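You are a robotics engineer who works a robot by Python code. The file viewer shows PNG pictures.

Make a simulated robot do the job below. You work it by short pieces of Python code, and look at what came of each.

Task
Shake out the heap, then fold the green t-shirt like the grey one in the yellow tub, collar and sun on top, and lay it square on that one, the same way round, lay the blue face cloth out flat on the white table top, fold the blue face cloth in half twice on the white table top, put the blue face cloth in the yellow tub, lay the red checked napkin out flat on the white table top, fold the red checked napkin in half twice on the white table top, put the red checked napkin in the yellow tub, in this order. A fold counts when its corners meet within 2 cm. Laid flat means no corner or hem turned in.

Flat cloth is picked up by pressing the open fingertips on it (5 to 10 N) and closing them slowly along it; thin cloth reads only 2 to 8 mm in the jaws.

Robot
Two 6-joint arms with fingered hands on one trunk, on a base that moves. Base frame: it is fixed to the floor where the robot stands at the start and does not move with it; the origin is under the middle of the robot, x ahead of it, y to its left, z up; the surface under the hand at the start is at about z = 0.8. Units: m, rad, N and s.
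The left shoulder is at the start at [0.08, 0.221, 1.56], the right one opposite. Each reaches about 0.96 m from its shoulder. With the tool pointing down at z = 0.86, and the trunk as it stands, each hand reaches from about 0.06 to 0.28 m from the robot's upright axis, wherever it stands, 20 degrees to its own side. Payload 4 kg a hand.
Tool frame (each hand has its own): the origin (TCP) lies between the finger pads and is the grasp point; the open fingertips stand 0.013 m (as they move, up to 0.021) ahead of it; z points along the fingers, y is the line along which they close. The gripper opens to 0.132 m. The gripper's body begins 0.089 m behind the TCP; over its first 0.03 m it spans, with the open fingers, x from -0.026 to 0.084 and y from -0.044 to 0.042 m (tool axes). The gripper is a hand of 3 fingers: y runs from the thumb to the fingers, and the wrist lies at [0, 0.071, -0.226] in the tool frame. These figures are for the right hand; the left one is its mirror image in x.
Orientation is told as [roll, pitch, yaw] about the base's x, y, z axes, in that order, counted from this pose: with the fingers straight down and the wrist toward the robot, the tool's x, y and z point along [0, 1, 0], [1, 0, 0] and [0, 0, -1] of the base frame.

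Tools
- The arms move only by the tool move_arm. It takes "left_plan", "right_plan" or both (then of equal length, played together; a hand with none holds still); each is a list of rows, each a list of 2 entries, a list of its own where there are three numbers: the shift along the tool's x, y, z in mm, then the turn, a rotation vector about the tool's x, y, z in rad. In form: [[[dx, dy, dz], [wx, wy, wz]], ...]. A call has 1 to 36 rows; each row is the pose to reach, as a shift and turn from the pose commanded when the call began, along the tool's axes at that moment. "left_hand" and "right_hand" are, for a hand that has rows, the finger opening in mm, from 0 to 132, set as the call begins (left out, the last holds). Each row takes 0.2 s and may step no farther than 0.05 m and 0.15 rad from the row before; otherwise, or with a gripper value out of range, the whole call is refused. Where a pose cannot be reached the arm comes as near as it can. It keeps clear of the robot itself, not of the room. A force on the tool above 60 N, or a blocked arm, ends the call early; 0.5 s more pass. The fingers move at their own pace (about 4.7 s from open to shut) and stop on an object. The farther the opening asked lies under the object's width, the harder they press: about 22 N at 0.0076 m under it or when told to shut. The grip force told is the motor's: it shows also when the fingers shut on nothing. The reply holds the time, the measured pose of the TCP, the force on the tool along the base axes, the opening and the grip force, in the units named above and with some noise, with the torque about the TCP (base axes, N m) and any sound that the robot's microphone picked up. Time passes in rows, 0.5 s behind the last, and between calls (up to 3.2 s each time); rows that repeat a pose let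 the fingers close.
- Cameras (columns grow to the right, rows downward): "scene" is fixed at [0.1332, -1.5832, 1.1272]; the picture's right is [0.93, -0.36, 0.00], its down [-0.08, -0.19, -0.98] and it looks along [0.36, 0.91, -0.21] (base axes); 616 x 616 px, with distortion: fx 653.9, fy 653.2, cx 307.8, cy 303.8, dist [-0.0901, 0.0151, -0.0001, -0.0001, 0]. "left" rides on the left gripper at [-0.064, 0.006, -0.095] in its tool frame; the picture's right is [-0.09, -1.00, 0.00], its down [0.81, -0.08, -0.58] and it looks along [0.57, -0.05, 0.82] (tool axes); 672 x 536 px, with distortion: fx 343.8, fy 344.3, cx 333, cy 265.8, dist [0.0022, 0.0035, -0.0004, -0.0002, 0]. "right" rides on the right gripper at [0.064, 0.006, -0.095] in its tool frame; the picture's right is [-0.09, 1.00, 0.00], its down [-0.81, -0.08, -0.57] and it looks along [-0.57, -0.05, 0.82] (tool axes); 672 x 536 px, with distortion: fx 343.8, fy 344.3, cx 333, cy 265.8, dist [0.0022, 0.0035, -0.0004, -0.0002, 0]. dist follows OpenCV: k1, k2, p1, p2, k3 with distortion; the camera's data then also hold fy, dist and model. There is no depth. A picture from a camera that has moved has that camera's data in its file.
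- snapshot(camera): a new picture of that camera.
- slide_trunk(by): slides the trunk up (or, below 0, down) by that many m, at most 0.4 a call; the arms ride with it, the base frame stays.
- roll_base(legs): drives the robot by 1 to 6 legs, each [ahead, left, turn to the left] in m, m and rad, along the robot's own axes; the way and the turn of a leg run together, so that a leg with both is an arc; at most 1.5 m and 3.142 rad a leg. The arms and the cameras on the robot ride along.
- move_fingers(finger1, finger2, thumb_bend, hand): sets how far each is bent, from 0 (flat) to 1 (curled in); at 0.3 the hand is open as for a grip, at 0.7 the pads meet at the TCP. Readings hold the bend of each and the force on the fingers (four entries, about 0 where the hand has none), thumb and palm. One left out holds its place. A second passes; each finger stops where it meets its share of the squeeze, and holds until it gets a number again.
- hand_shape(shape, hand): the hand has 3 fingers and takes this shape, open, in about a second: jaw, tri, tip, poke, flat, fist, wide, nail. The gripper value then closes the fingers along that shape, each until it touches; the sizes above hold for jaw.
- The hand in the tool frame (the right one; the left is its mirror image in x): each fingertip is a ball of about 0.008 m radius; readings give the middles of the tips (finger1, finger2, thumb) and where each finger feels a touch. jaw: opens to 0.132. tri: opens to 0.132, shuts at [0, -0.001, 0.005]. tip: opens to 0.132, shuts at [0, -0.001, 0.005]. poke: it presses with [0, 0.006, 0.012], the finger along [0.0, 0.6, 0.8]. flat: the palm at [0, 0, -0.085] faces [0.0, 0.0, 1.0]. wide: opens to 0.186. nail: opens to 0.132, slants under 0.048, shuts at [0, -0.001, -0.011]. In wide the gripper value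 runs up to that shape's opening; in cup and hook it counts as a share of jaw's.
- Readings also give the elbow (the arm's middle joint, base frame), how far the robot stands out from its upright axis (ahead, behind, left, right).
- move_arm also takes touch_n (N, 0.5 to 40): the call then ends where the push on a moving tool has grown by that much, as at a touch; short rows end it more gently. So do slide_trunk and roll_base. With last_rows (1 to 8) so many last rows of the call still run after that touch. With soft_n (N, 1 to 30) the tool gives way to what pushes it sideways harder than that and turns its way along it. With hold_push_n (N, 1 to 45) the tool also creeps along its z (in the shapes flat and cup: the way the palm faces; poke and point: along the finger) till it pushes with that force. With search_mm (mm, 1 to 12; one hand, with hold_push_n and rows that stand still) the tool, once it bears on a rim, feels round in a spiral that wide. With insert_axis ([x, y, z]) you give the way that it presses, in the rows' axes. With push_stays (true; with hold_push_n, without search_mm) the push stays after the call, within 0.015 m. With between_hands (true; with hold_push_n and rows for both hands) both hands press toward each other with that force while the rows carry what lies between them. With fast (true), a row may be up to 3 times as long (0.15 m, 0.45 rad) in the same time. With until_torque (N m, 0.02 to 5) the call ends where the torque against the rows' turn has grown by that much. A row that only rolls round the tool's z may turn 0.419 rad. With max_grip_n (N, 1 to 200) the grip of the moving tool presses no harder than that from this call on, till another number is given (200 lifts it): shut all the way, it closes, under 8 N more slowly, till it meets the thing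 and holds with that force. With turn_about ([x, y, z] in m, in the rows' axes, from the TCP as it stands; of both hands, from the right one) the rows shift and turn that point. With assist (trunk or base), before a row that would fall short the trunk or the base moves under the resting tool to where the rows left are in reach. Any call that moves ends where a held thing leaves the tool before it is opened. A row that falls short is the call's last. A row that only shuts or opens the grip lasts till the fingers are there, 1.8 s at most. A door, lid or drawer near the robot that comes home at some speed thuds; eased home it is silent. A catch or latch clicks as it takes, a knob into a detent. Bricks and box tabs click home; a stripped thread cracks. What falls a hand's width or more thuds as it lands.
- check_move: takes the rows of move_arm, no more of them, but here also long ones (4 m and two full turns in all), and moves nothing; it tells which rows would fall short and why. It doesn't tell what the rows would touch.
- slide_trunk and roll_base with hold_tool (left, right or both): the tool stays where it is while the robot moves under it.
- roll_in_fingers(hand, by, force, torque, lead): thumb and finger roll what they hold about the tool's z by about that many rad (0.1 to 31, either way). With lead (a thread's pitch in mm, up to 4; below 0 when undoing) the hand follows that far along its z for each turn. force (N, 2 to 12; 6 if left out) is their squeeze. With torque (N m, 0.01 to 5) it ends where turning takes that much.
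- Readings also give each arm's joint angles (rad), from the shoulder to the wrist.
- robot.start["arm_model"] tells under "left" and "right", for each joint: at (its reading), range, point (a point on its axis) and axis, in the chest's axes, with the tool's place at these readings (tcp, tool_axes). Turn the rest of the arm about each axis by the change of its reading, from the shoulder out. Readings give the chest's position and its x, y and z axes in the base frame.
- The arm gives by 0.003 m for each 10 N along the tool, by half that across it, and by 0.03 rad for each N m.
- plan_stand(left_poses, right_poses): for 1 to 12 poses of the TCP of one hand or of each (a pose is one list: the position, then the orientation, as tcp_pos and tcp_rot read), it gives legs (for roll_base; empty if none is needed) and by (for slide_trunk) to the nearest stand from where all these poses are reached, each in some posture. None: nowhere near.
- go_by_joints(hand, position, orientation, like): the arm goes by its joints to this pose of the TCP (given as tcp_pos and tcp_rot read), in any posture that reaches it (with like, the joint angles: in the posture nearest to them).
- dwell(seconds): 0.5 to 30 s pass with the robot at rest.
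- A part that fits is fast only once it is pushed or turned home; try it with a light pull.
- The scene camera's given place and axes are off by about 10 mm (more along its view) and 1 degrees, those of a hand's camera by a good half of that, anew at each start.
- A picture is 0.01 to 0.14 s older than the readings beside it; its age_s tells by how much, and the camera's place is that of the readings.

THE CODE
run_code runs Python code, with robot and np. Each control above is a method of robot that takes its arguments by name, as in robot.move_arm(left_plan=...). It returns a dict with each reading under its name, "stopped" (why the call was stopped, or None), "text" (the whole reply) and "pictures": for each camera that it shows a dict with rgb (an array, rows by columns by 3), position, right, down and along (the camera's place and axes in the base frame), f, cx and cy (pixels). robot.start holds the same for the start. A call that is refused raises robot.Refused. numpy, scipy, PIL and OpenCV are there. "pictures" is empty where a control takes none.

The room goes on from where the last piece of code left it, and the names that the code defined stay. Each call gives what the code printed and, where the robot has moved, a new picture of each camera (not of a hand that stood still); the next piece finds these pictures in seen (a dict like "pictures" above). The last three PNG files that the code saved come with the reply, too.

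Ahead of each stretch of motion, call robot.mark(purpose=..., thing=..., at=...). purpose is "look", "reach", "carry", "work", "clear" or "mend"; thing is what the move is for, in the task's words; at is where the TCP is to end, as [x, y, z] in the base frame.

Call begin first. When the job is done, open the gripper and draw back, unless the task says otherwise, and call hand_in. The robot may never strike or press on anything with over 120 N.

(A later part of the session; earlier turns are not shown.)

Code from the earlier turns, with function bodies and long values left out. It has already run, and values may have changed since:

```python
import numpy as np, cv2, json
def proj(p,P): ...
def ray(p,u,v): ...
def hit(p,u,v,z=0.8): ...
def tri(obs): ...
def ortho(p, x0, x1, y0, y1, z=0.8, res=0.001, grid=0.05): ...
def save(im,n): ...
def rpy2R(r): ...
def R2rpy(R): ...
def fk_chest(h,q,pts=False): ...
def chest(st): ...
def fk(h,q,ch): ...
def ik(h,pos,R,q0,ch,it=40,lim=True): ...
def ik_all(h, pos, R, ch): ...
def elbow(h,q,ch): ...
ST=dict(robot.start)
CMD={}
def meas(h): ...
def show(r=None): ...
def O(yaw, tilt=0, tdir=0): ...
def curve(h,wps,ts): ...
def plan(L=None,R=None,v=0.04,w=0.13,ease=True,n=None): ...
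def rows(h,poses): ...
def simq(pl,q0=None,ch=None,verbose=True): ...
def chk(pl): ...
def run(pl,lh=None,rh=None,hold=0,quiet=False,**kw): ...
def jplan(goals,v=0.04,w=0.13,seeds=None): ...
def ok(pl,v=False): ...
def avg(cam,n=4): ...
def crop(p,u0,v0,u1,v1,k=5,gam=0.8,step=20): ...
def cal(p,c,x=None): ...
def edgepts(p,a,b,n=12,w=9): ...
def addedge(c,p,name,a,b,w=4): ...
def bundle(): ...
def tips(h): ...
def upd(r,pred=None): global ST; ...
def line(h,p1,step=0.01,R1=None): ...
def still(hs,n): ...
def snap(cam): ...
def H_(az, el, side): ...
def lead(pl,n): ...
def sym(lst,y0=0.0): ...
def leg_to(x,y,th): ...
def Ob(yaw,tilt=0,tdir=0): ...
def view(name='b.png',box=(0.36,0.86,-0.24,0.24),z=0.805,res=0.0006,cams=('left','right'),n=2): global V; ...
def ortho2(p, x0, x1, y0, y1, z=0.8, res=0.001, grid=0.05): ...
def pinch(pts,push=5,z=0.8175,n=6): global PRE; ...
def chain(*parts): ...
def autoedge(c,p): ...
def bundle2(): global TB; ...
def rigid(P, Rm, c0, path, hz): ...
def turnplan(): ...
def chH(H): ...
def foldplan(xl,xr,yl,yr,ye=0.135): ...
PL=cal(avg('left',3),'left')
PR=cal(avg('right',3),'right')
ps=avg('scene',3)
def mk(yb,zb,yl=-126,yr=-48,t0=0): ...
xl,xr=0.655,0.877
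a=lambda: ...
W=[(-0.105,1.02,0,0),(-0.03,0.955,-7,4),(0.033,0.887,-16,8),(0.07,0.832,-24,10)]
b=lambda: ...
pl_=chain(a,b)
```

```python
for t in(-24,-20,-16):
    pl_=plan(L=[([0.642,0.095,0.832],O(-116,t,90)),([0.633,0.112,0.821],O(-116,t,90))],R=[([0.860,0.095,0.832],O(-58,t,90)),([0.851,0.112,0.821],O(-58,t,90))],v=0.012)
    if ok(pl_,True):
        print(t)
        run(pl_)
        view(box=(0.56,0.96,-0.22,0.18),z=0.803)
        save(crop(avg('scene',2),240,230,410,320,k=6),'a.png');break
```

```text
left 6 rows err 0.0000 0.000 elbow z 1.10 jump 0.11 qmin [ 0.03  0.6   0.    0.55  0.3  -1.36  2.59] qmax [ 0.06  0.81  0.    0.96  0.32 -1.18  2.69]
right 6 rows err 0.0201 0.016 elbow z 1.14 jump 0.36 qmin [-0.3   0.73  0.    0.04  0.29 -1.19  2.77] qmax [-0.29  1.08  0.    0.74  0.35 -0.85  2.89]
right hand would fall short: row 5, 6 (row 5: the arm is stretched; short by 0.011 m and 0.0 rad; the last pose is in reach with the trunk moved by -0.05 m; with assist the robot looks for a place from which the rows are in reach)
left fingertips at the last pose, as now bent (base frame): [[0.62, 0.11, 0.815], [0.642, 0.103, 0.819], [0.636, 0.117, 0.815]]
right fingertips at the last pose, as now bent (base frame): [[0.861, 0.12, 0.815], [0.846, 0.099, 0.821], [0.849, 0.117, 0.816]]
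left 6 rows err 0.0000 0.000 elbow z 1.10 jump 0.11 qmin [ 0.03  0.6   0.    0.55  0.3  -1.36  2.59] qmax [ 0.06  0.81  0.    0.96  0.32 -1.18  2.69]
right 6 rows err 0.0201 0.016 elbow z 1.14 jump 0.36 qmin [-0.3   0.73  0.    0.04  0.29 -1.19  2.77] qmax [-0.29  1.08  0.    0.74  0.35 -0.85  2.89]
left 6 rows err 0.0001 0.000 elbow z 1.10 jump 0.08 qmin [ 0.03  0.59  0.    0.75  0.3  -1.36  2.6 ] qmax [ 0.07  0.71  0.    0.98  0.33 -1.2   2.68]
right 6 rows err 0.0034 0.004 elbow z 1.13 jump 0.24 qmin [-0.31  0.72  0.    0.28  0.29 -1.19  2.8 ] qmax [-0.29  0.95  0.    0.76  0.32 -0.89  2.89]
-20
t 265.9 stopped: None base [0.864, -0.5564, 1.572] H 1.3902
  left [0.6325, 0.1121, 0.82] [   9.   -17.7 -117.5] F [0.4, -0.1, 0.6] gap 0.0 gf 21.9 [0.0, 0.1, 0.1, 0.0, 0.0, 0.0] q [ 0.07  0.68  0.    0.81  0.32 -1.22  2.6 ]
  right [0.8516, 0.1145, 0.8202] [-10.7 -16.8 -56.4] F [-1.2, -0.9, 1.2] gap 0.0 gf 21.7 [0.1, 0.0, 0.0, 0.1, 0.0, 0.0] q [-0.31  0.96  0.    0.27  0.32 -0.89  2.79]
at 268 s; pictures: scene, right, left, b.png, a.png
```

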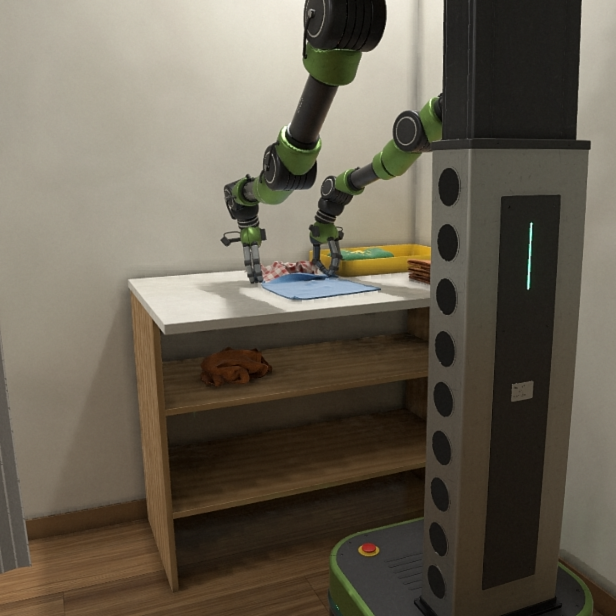

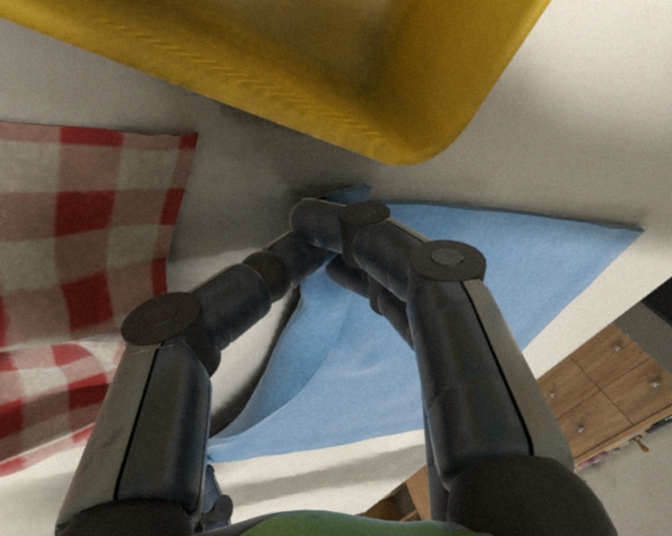

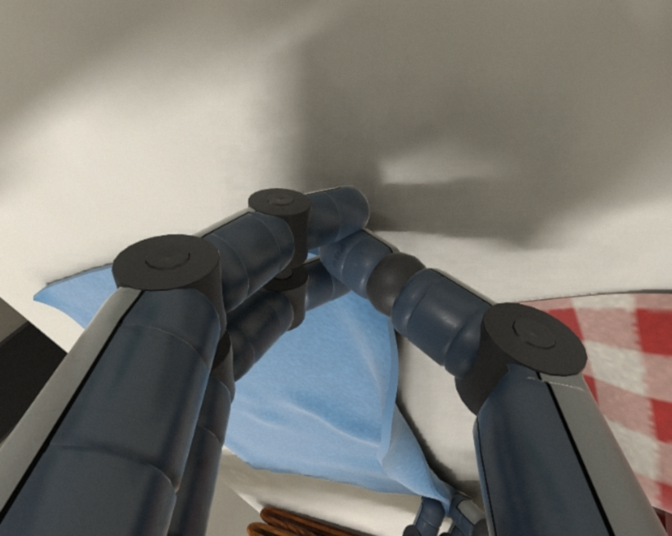

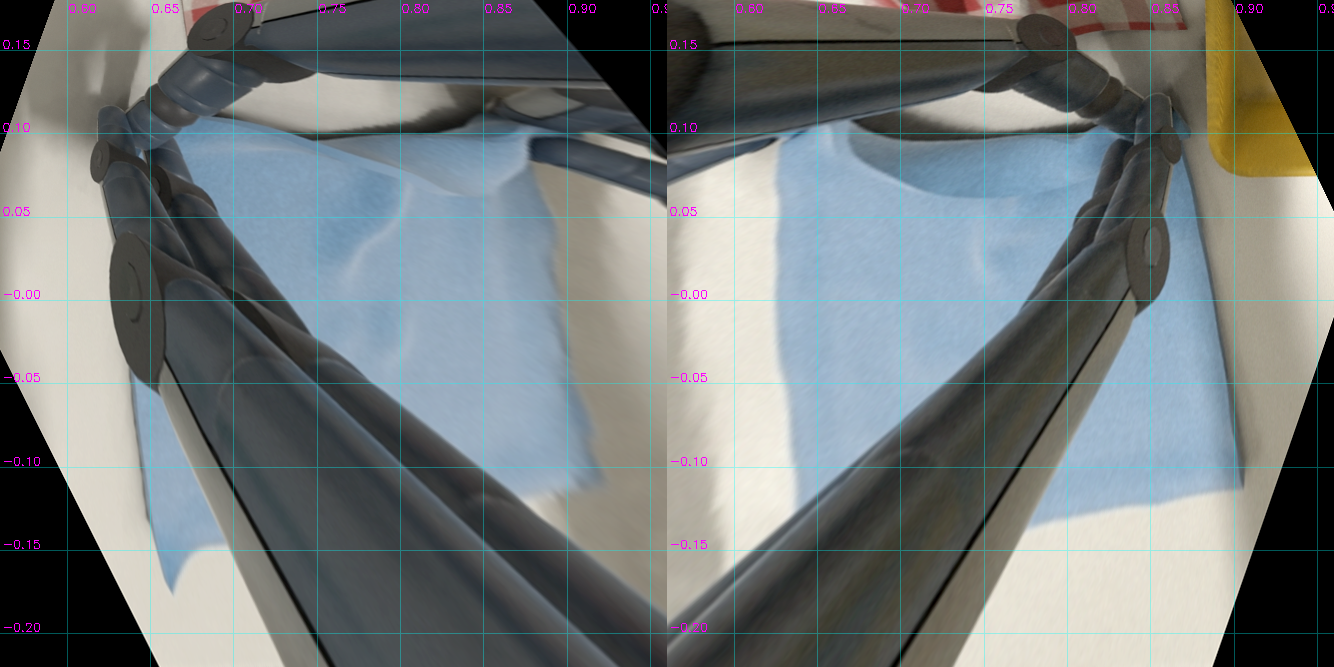

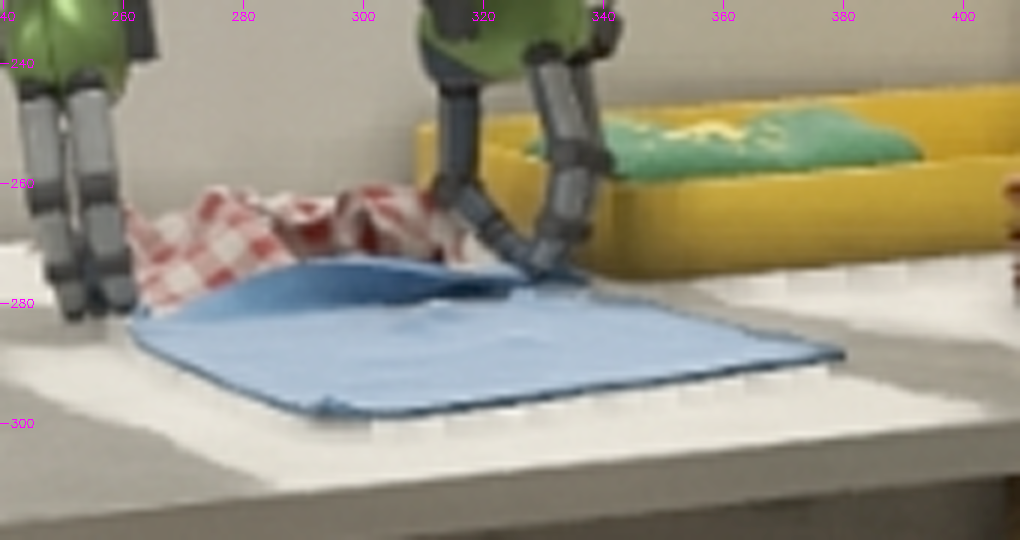

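```python
a=lambda: plan(L=[([0.63,0.11,0.85],O(-120,-12,90))],R=[([0.856,0.138,0.822],O(-62,-8,90))],n=7,ease=False)
b=lambda: plan(L=[([0.65,0.04,0.93],O(-130))],R=[([0.857,0.125,0.88],O(-45))],v=0.025)
pl_=chain(a,b)
if ok(pl_,True):
    robot.mark(purpose='clear',thing='blue face cloth',at=[0.857,0.125,0.88])
    run(pl_,lh=26,rh=28)
    view(box=(0.56,0.96,-0.22,0.18),z=0.803)
    save(crop(avg('scene',2),240,230,410,320,k=6),'a.png')
```

```text
left 13 rows err 0.0002 0.000 elbow z 1.04 jump 0.15 qmin [ 0.07  0.28  0.    0.81  0.33 -1.49  2.46] qmax [ 0.08  0.68  0.    1.74  0.47 -1.21  2.59]
right 13 rows err 0.0009 0.002 elbow z 1.10 jump 0.15 qmin [-0.32  0.58  0.    0.21  0.19 -1.09  2.6 ] qmax [-0.31  0.98  0.    1.13  0.34 -0.83  2.91]
t 273.7 stopped: None base [0.864, -0.5564, 1.572] H 1.3902
  left [0.6512, 0.04, 0.9306] [   0.     0.  -129.9] F [0.3, 0.1, 0.5] gap 0.0252 gf 0.0 [0.0, 0.0, 0.0, 0.1, 0.0, 0.1] q [ 0.08  0.27  0.    1.76  0.47 -1.5   2.46]
  right [0.8583, 0.123, 0.8808] [  0.1   0.2 -45.1] F [-0.9, -1.1, 0.6] gap 0.0284 gf 0.0 [0.1, 0.0, 0.0, 0.0, 0.1, 0.0] q [-0.31  0.56  0.    1.17  0.34 -1.1   2.61]
at 274 s; pictures: scene, right, left, b.png, a.png
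```

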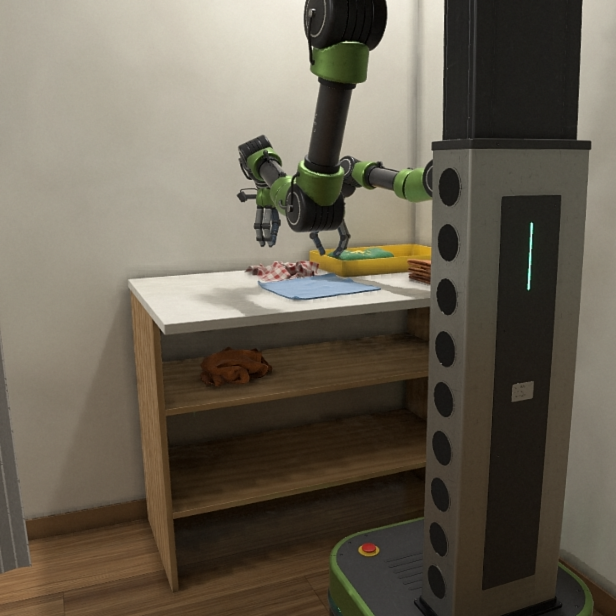

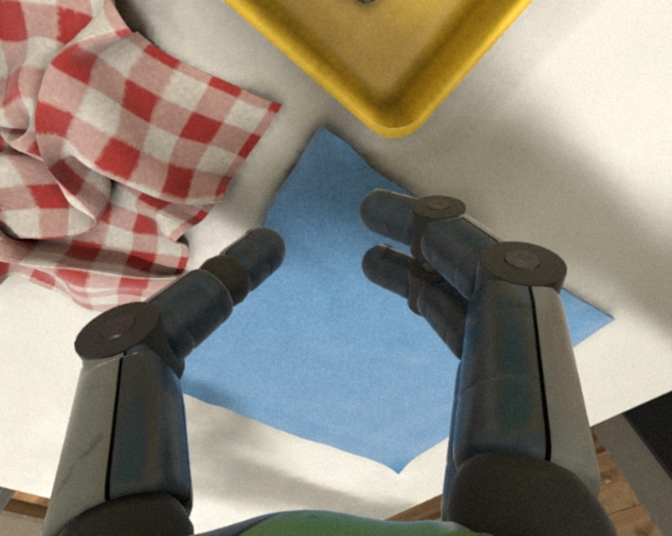

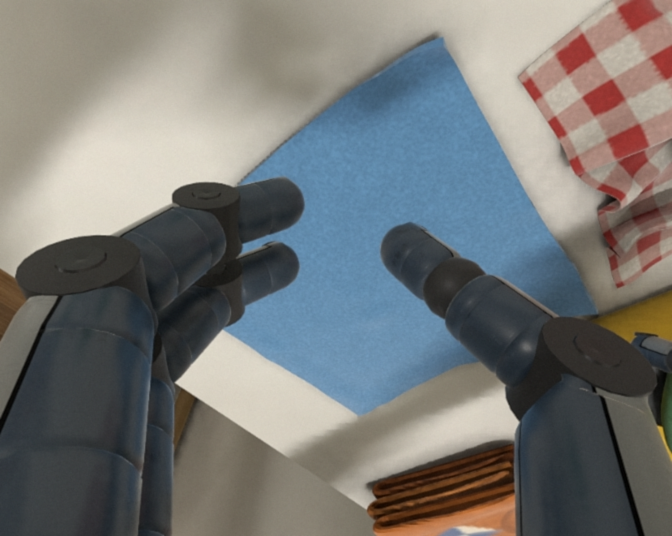

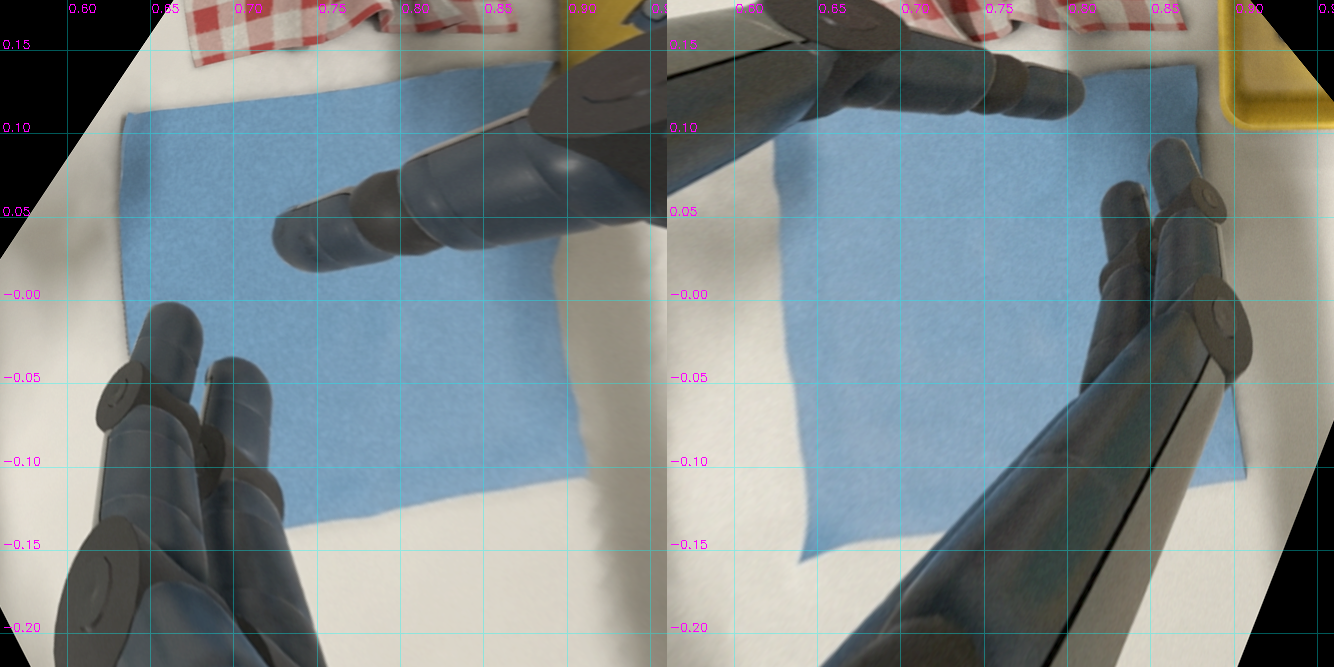

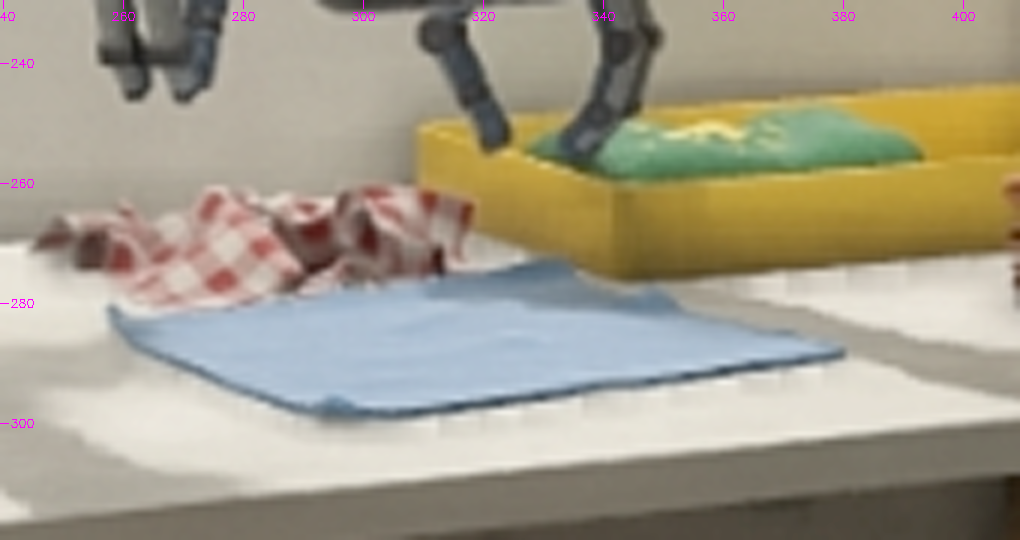

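```python
FLAT=dict(FL=hit(V['left'],441,37,0.808),FR=hit(V['right'],323,126,0.805),NR=hit(V['right'],614,318,0.803),NR2=hit(V['left'],360,415,0.803))
print({k:v.round(4) for k,v in FLAT.items()})
def maxyaw(h,p,ys,t=0,td=90):
    for y in ys:
        q,ep,er=ik(h,p,O(y,t,td),ST[h+'_joint angles'],chest(ST),it=100)
        if ep<0.001 and er<0.004 and abs(q[6])<2.96: return y
print(maxyaw('left',[0.672,-0.137,0.816],range(-95,-150,-1)),maxyaw('right',[0.888,-0.104,0.816],range(-85,-30)))
print(maxyaw('left',[0.66,-0.01,0.93],range(-95,-150,-1)),maxyaw('right',[0.875,0.01,0.93],range(-85,-30)))
print(maxyaw('left',[0.65,0.11,0.82],range(-95,-150,-1),-15),maxyaw('right',[0.86,0.135,0.82],range(-85,-30),-8))
pl_=plan(L=[([0.662,-0.09,0.90],O(-118)),([0.670,-0.14,0.85],O(-113))],R=[([0.875,-0.03,0.895],O(-48)),([0.888,-0.107,0.85],O(-50))],v=0.035)
if ok(pl_,True):
    robot.mark(purpose='reach',thing='blue face cloth, near corners',at=[0.672,-0.137,0.817])
    run(pl_,hold=1)
    view(box=(0.60,0.96,-0.22,-0.04),z=0.803,res=0.0004)
```

```text
{'FL': array([0.6357, 0.1111, 0.808 ]), 'FR': array([0.8774, 0.1403, 0.805 ]), 'NR': array([ 0.9077, -0.1064,  0.803 ]), 'NR2': array([ 0.9119, -0.1036,  0.803 ])}
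-103 -54
-103 -57
-100 -64
left 9 rows err 0.0002 0.000 elbow z 1.01 jump 0.09 qmin [-0.   -0.28  0.    1.78  0.27 -1.5   2.48] qmax [ 0.08  0.25  0.    2.14  0.46 -1.2   2.73]
right 9 rows err 0.0001 0.000 elbow z 1.01 jump 0.15 qmin [-0.44 -0.07  0.    1.22  0.18 -1.3   2.63] qmax [-0.31  0.53  0.    1.93  0.33 -1.12  2.87]
t 276.2 stopped: None base [0.864, -0.5564, 1.572] H 1.3902
  left [0.6703, -0.1397, 0.8507] [ 2.00e-01 -1.00e-01 -1.13e+02] F [0.4, 0.1, 0.8] gap 0.0252 gf 0.1 [0.1, 0.0, 0.0, 0.0, 0.0, 0.1] q [-0.   -0.28  0.    2.13  0.27 -1.2   2.74]
  right [0.8876, -0.107, 0.8511] [ -0.2   0.  -49.7] F [-0.3, -0.4, 0.9] gap 0.0284 gf 0.0 [0.1, 0.0, 0.1, 0.0, 0.0, 0.0] q [-0.44 -0.07  0.    1.94  0.18 -1.19  2.87]
at 276 s; pictures: scene, right, left, b.png
```

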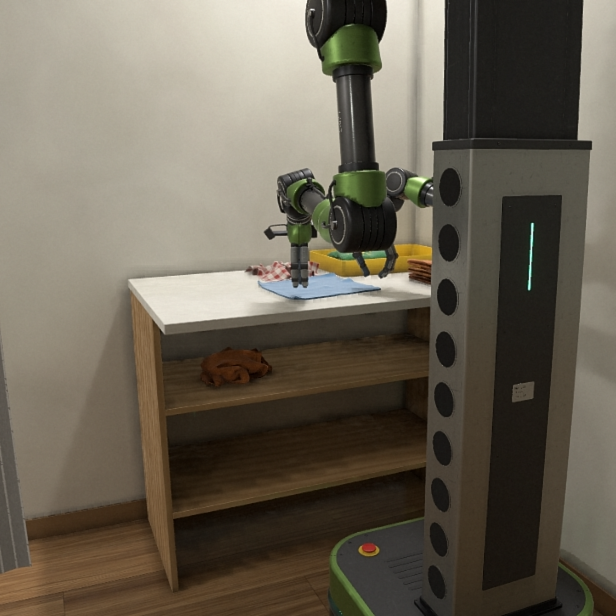

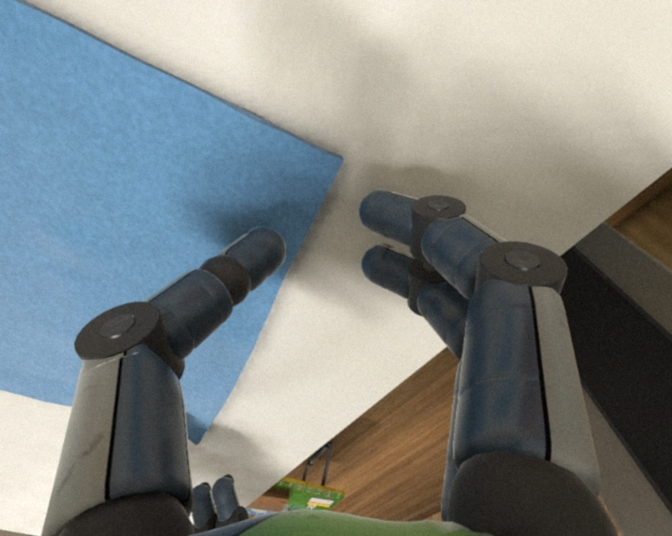

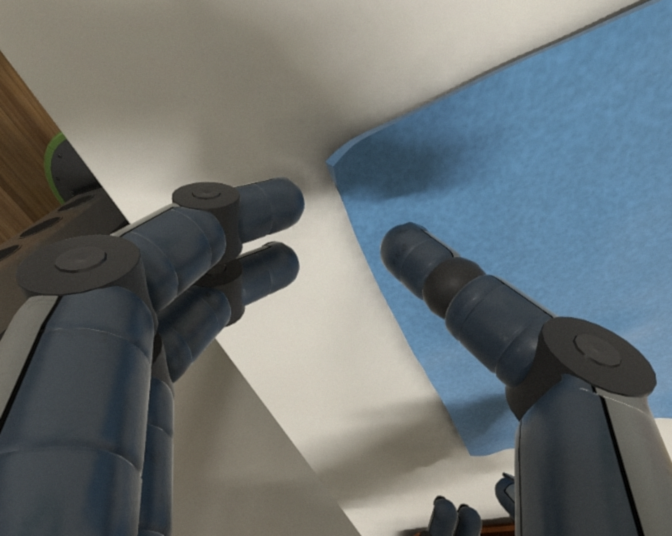

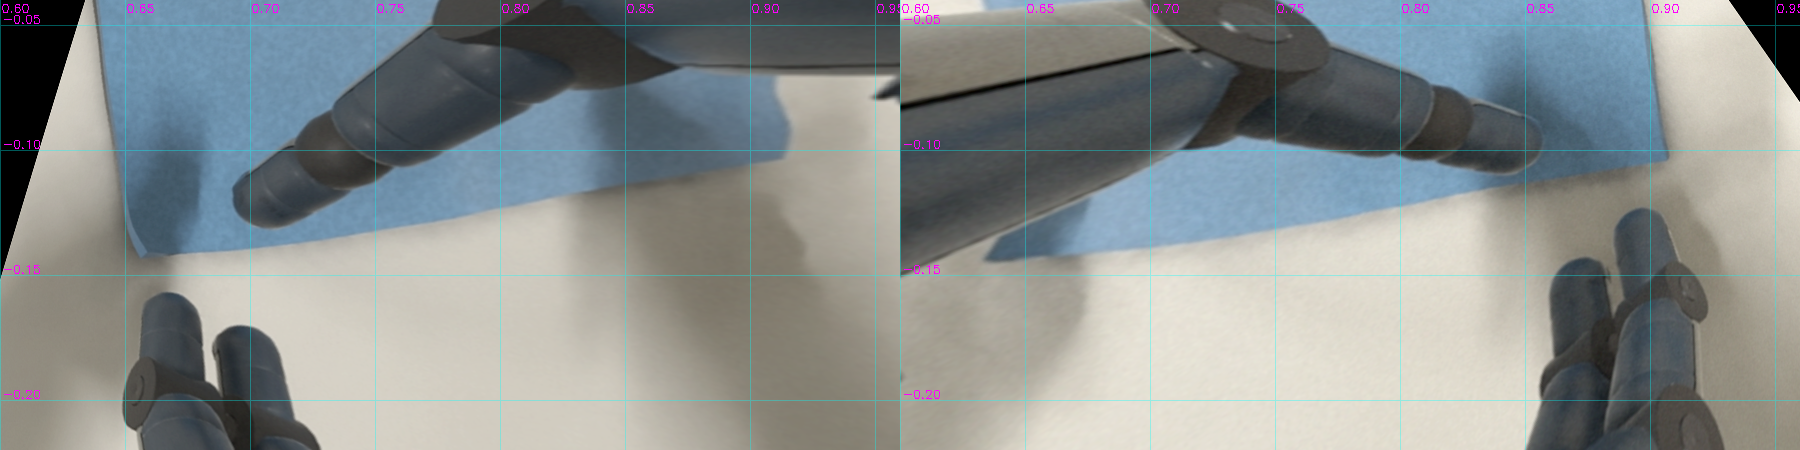

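```python
def pinch2(ps,push=5,z=0.8175,n=6,lh=None,rh=None):
    hs=list(ps);A_={h:[([*ps[h][0][:2],z+0.014],ps[h][1]),([*ps[h][0][:2],z],None)] for h in hs}
    pl=plan(L=A_.get('left'),R=A_.get('right'),v=0.015)
    assert ok(pl)
    run(pl,quiet=True,lh=lh,rh=rh)
    run(still(hs,2),hold_push_n=push)
    global PRE;PRE={h:snap(h) for h in hs}
    run(still(hs,n),lh=0 if 'left' in hs else None,rh=0 if 'right' in hs else None,hold_push_n=push)
    save(np.hstack([PRE[h]['rgb'] for h in hs]),'a.png')
pinch2({'left':((0.668,-0.134),O(-105)),'right':((0.891,-0.099),O(-54))})
view(box=(0.58,0.98,-0.22,0.18),z=0.803)
```

```text
t 278.5 stopped: None base [0.864, -0.5564, 1.572] H 1.3902
  left [0.6677, -0.134, 0.8166] [-1.00e-01  4.00e-01 -1.05e+02] F [0.9, 0.6, 3.0] gap 0.0261 gf 0.1 [0.0, 0.1, 0.0, 0.1, 0.1, 0.0] q [-0.03 -0.29  0.    2.04  0.17 -1.06  2.88]
  right [0.8911, -0.099, 0.817] [  0.2   0.1 -54.2] F [0.6, -0.5, 1.8] gap 0.0284 gf 0.0 [0.0, 0.0, 0.0, 0.0, 0.0, 0.0] q [-0.44 -0.07  0.    1.84  0.13 -1.08  2.94]
t 281.9 stopped: None base [0.864, -0.5564, 1.572] H 1.3902
  left [0.6681, -0.1333, 0.8158] [-1.00e-01  4.00e-01 -1.05e+02] F [1.7, -0.1, 4.9] gap 0.0 gf 22.3 [0.1, 0.0, 0.1, 0.0, 0.1, 0.0] q [-0.03 -0.29  0.    2.03  0.17 -1.06  2.88]
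  right [0.8913, -0.0993, 0.815] [  0.2   0.2 -54.2] F [-0.5, -0.7, 4.5] gap 0.0 gf 22.2 [0.0, 0.0, 0.1, 0.0, 0.0, 0.0] q [-0.44 -0.08  0.    1.84  0.13 -1.07  2.93]
at 282 s; pictures: scene, right, left, a.png, b.png
```

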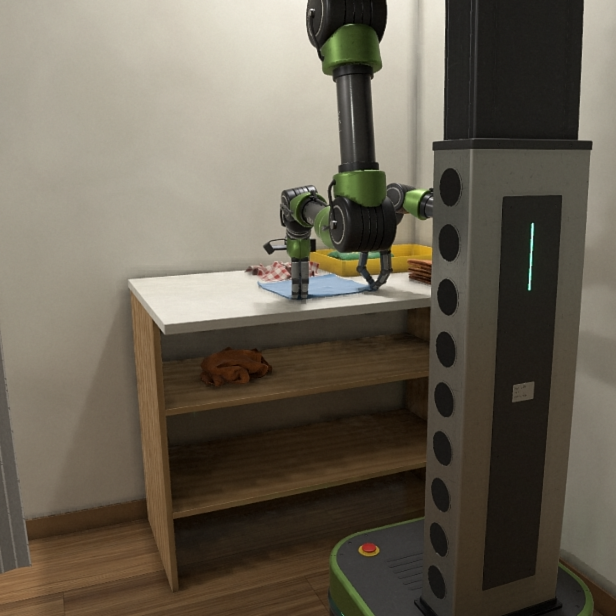

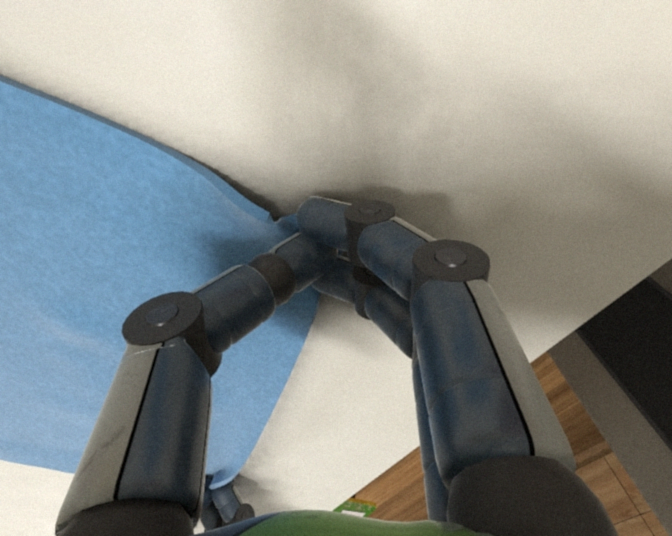

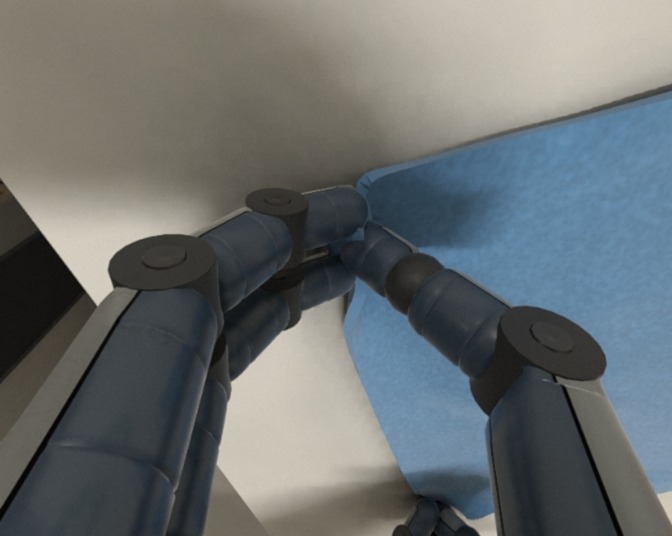

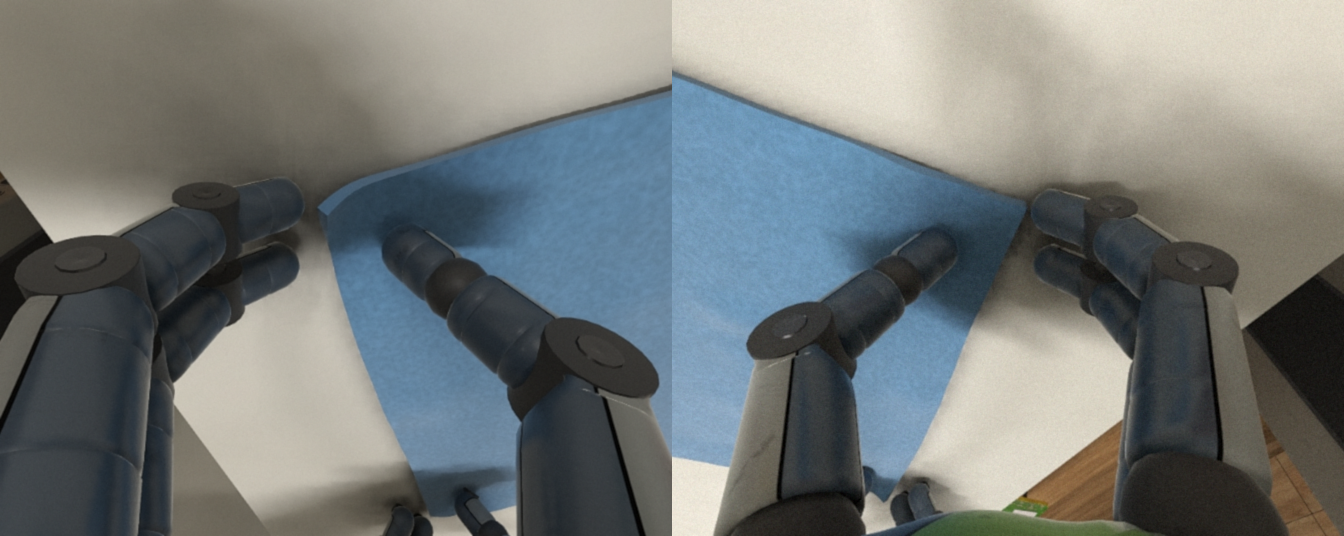

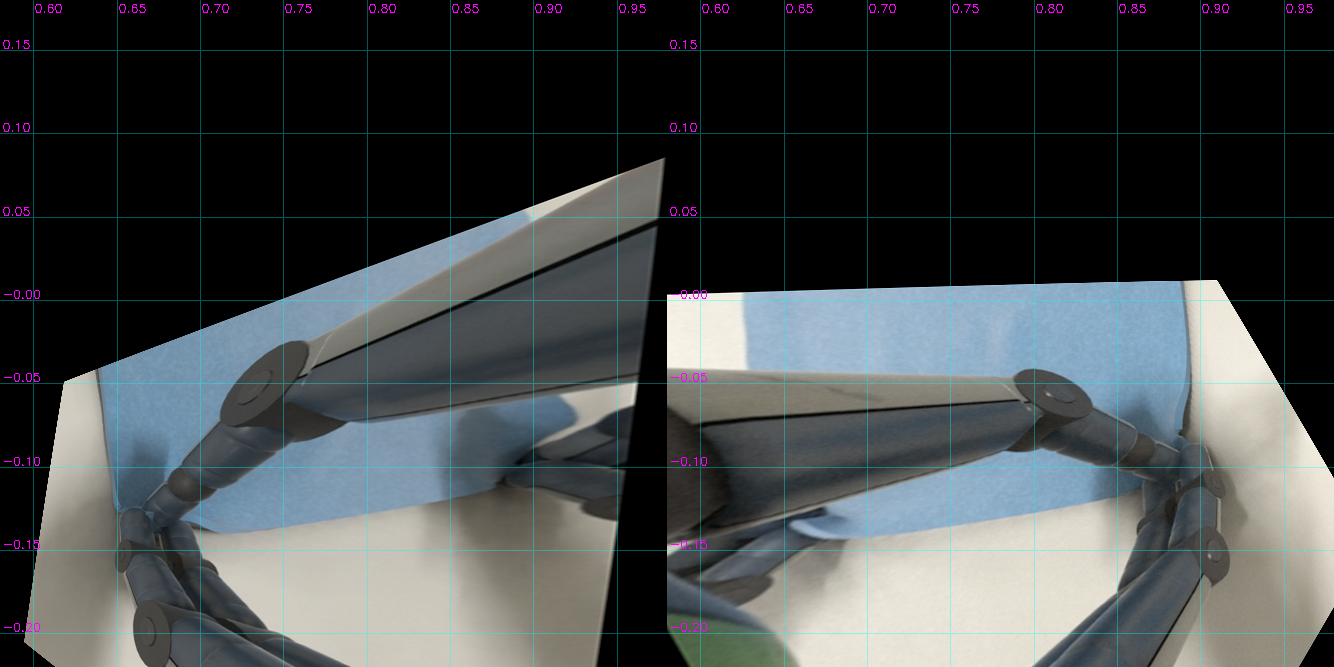

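```python
L0,R0=CMD['left'][0].copy(),CMD['right'][0].copy()
L1,R1=np.array([0.646,0.103,0.82]),np.array([0.867,0.131,0.82])
def arc(P0,P1,f,z): p=P0+(P1-P0)*f;p[2]=z;return p
S=[(0.04,0.84),(0.2,0.885),(0.5,0.912),(0.78,0.885)]
pl_=plan(L=[(arc(L0,L1,f,z),O(-105+4*f)) for f,z in S],R=[(arc(R0,R1,f,z),O(-54-7*f)) for f,z in S],v=0.018)
if ok(pl_,True):
    robot.mark(purpose='work',thing='blue face cloth, first fold',at=list(L1))
    run(pl_)
    view(box=(0.58,0.98,-0.12,0.2),z=0.803,res=0.0005)
    save(crop(avg('scene',2),240,230,410,320,k=6),'a.png')
```

```text
Traceback (most recent call last):
  File "code100", line 5, in <module>
    pl_=plan(L=[(arc(L0,L1,f,z),O(-105+4*f)) for f,z in S],R=[(arc(R0,R1,f,z),O(-54-7*f)) for f,z in S],v=0.018)
  File "code5", line 38, in plan
    seg[i]=max(seg[i],np.linalg.norm(np.array(p2)-p)/v,Rot.from_matrix(r2@r.T).magnitude()/w,1e-3);p,r=np.array(p2,float),r2
                                                       ~~~~~~~~~~~~~~~^^^^^^^^
ValueError: Expected `matrix` to have shape (3, 3) or (N, 3, 3), got (3,)
at 282 s; pictures: none, as the robot has not moved
```

```python
import types
used=set()
for n_,f_ in list(globals().items()):
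    if isinstance(f_,types.FunctionType):
        def names(c):
            s=set(c.co_names)
            for k in c.co_consts:
                if isinstance(k,types.CodeType): s|=names(k)
            return s
        used|={x for x in names(f_.__code__) if x in globals() and not callable(globals()[x]) and not isinstance(globals()[x],types.ModuleType)}
print(used)
R0=np.array([[0,1,0],[1,0,0],[0,0,-1.]])
print(np.round(O(-105)-CMD['left'][1],3))
```

```text
{'CAL', 'c0', 'TB', 'AM', 'ZT', 'R0', 'ST', 'robot', 'path', 'PRE', 'EL', 'x', 'RAW', 'PICS', 'CMD', 'PT', 'V'}
[[ 0.     0.     0.   ]
 [ 0.    -0.    -0.007]
 [ 0.002  0.007 -0.   ]]
at 282 s; pictures: none, as the robot has not moved
```

```python
La,Ra=CMD['left'][0].copy(),CMD['right'][0].copy()
Lb,Rb=np.array([0.646,0.103,0.82]),np.array([0.867,0.131,0.82])
S=[(0.04,0.84),(0.2,0.885),(0.5,0.912),(0.78,0.885)]
pl_=plan(L=[(arc(La,Lb,f,z),O(-105+4*f)) for f,z in S],R=[(arc(Ra,Rb,f,z),O(-54-7*f)) for f,z in S],v=0.018)
if ok(pl_,True):
    robot.mark(purpose='work',thing='blue face cloth, first fold',at=list(Lb))
    run(pl_)
    view(box=(0.58,0.98,-0.12,0.2),z=0.803,res=0.0005)
    save(crop(avg('scene',2),240,230,410,320,k=6),'a.png')
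```

```text
left 15 rows err 0.0001 0.000 elbow z 1.01 jump 0.07 qmin [-0.03 -0.27  0.    1.65  0.15 -1.35  2.88] qmax [ 0.01  0.24  0.    2.08  0.17 -1.08  2.93]
right 15 rows err 0.0001 0.000 elbow z 1.01 jump 0.08 qmin [-0.43 -0.06  0.    1.38  0.14 -1.29  2.93] qmax [-0.34  0.43  0.    1.87  0.14 -1.09  2.95]
t 285.4 stopped: None base [0.864, -0.5564, 1.572] H 1.3902
  left [0.6502, 0.0506, 0.8821] [ 1.000e-01 -5.000e-01 -1.018e+02] F [0.7, -0.4, 0.4] gap 0.0 gf 22.0 [0.0, 0.0, 0.0, 0.0, 0.0, 0.1] q [ 0.01  0.23  0.    1.68  0.15 -1.23  2.92]
  right [0.8722, 0.0809, 0.8819] [  0.   -0.6 -59.3] F [-0.3, -1.2, 0.9] gap 0.0 gf 2.9 [0.0, 0.0, 0.0, 0.0, 0.0, 0.0] q [-0.34  0.41  0.    1.41  0.14 -1.14  2.93]
at 285 s; pictures: scene, right, left, b.png, a.png
```

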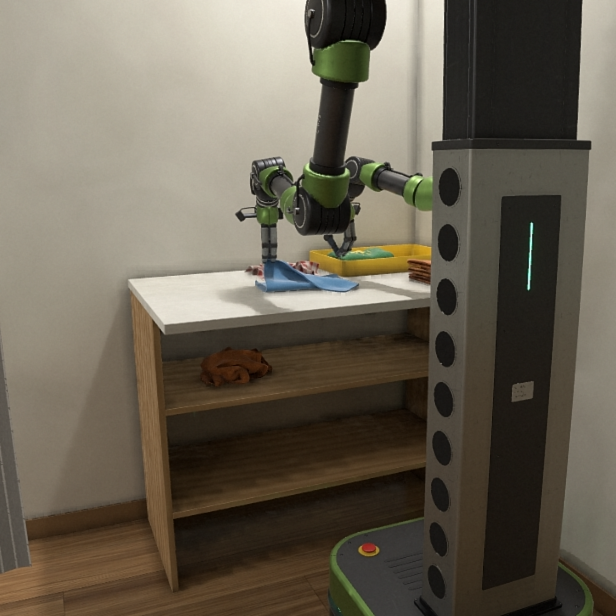

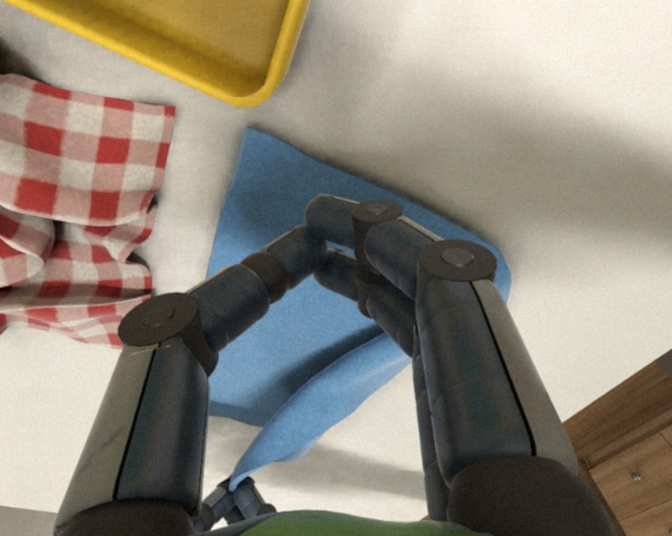

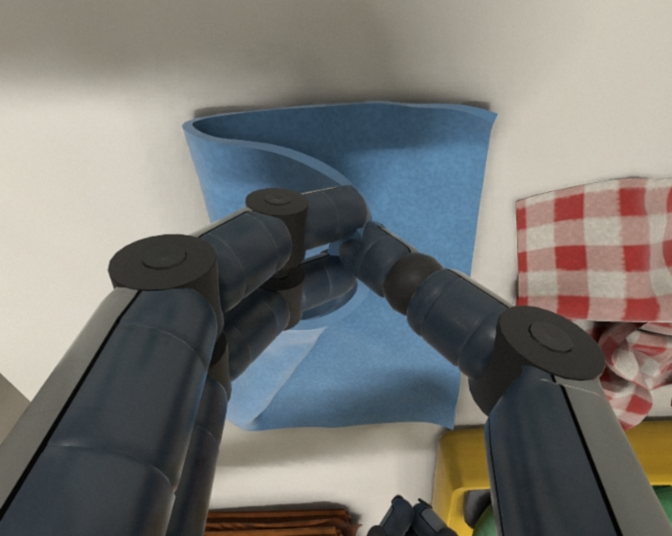

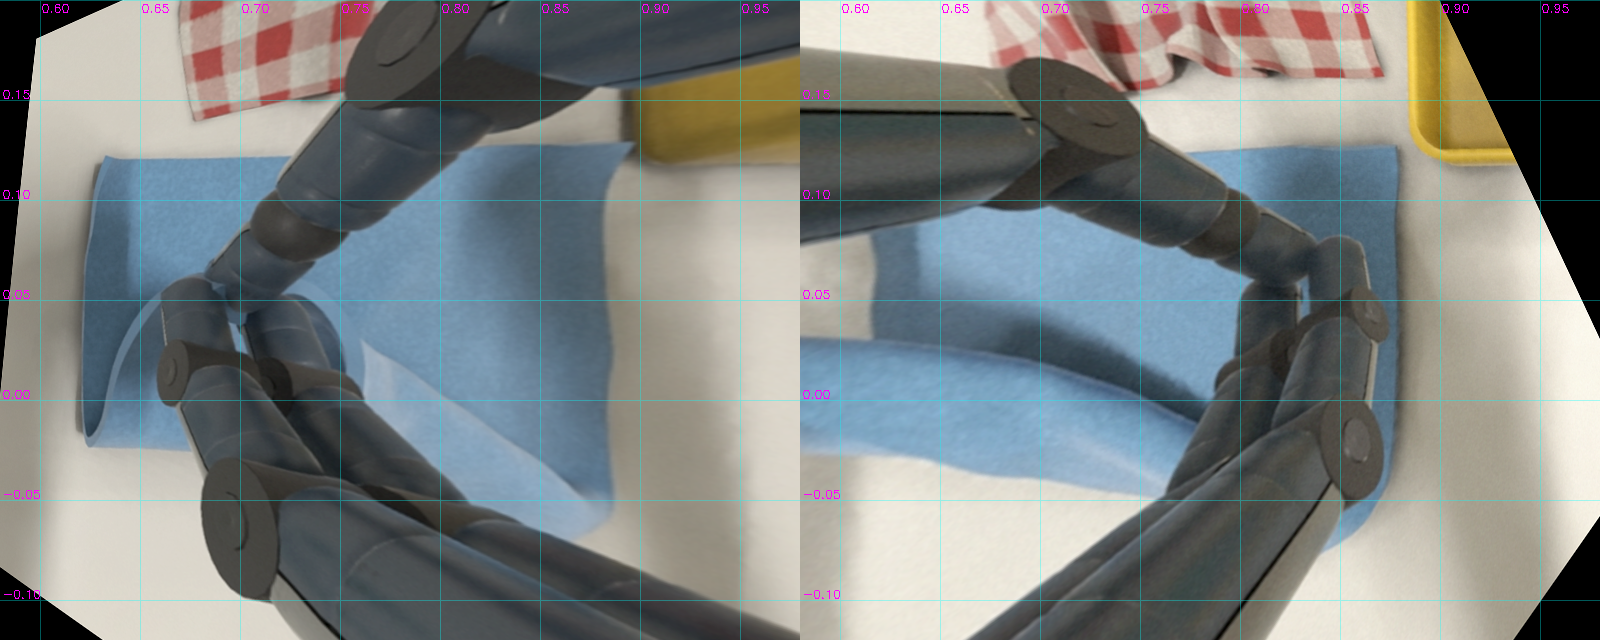

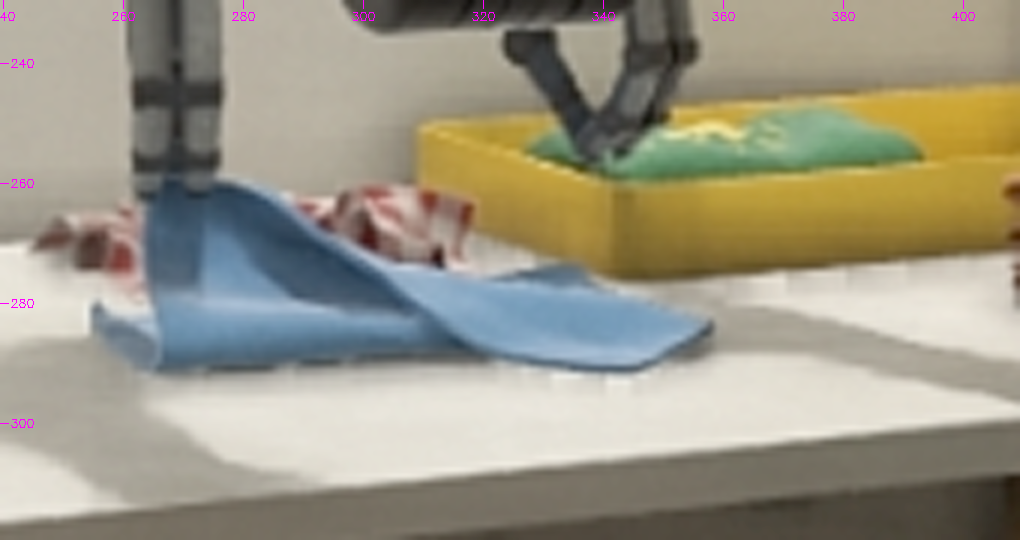

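```python
robot.mark(purpose='mend',thing='blue face cloth, slipped corner',at=[0.868,-0.122,0.85])
pl_=plan(L=[([0.652,-0.02,0.895],O(-103)),([0.654,-0.09,0.865],O(-104)),([0.655,-0.125,0.828],O(-105))],
         R=[([0.872,0.0,0.90],O(-57)),([0.87,-0.085,0.885],O(-54)),([0.868,-0.122,0.855],O(-52))],v=0.022)
if ok(pl_,True):
    run(pl_,rh=32)
    view(box=(0.60,0.96,-0.2,0.04),z=0.803,res=0.0004)
    save(crop(avg('scene',2),240,230,410,320,k=6),'a.png')
```

```text
left 12 rows err 0.0001 0.000 elbow z 1.01 jump 0.07 qmin [ 0.01 -0.25  0.    1.69  0.15 -1.3   2.84] qmax [ 0.02  0.22  0.    2.05  0.2  -1.11  2.92]
right 12 rows err 0.0001 0.000 elbow z 1.01 jump 0.09 qmin [-0.52 -0.08  0.    1.42  0.1  -1.28  2.93] qmax [-0.34  0.41  0.    1.96  0.14 -1.15  2.99]
t 288.4 stopped: None base [0.864, -0.5564, 1.572] H 1.3902
  left [0.6546, -0.1251, 0.8276] [  -0.3    0.2 -104.9] F [0.2, 0.5, 0.1] gap 0.0 gf 22.0 [0.0, 0.0, 0.0, 0.1, 0.1, 0.1] q [ 0.01 -0.26  0.    2.05  0.19 -1.1   2.84]
  right [0.8676, -0.1216, 0.855] [  0.    0.3 -52.3] F [-0.3, -0.4, 0.9] gap 0.0319 gf 0.2 [0.0, 0.0, 0.0, 0.0, 0.1, 0.0] q [-0.52 -0.09  0.    1.96  0.1  -1.18  3.  ]
at 288 s; pictures: scene, right, left, b.png, a.png
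```

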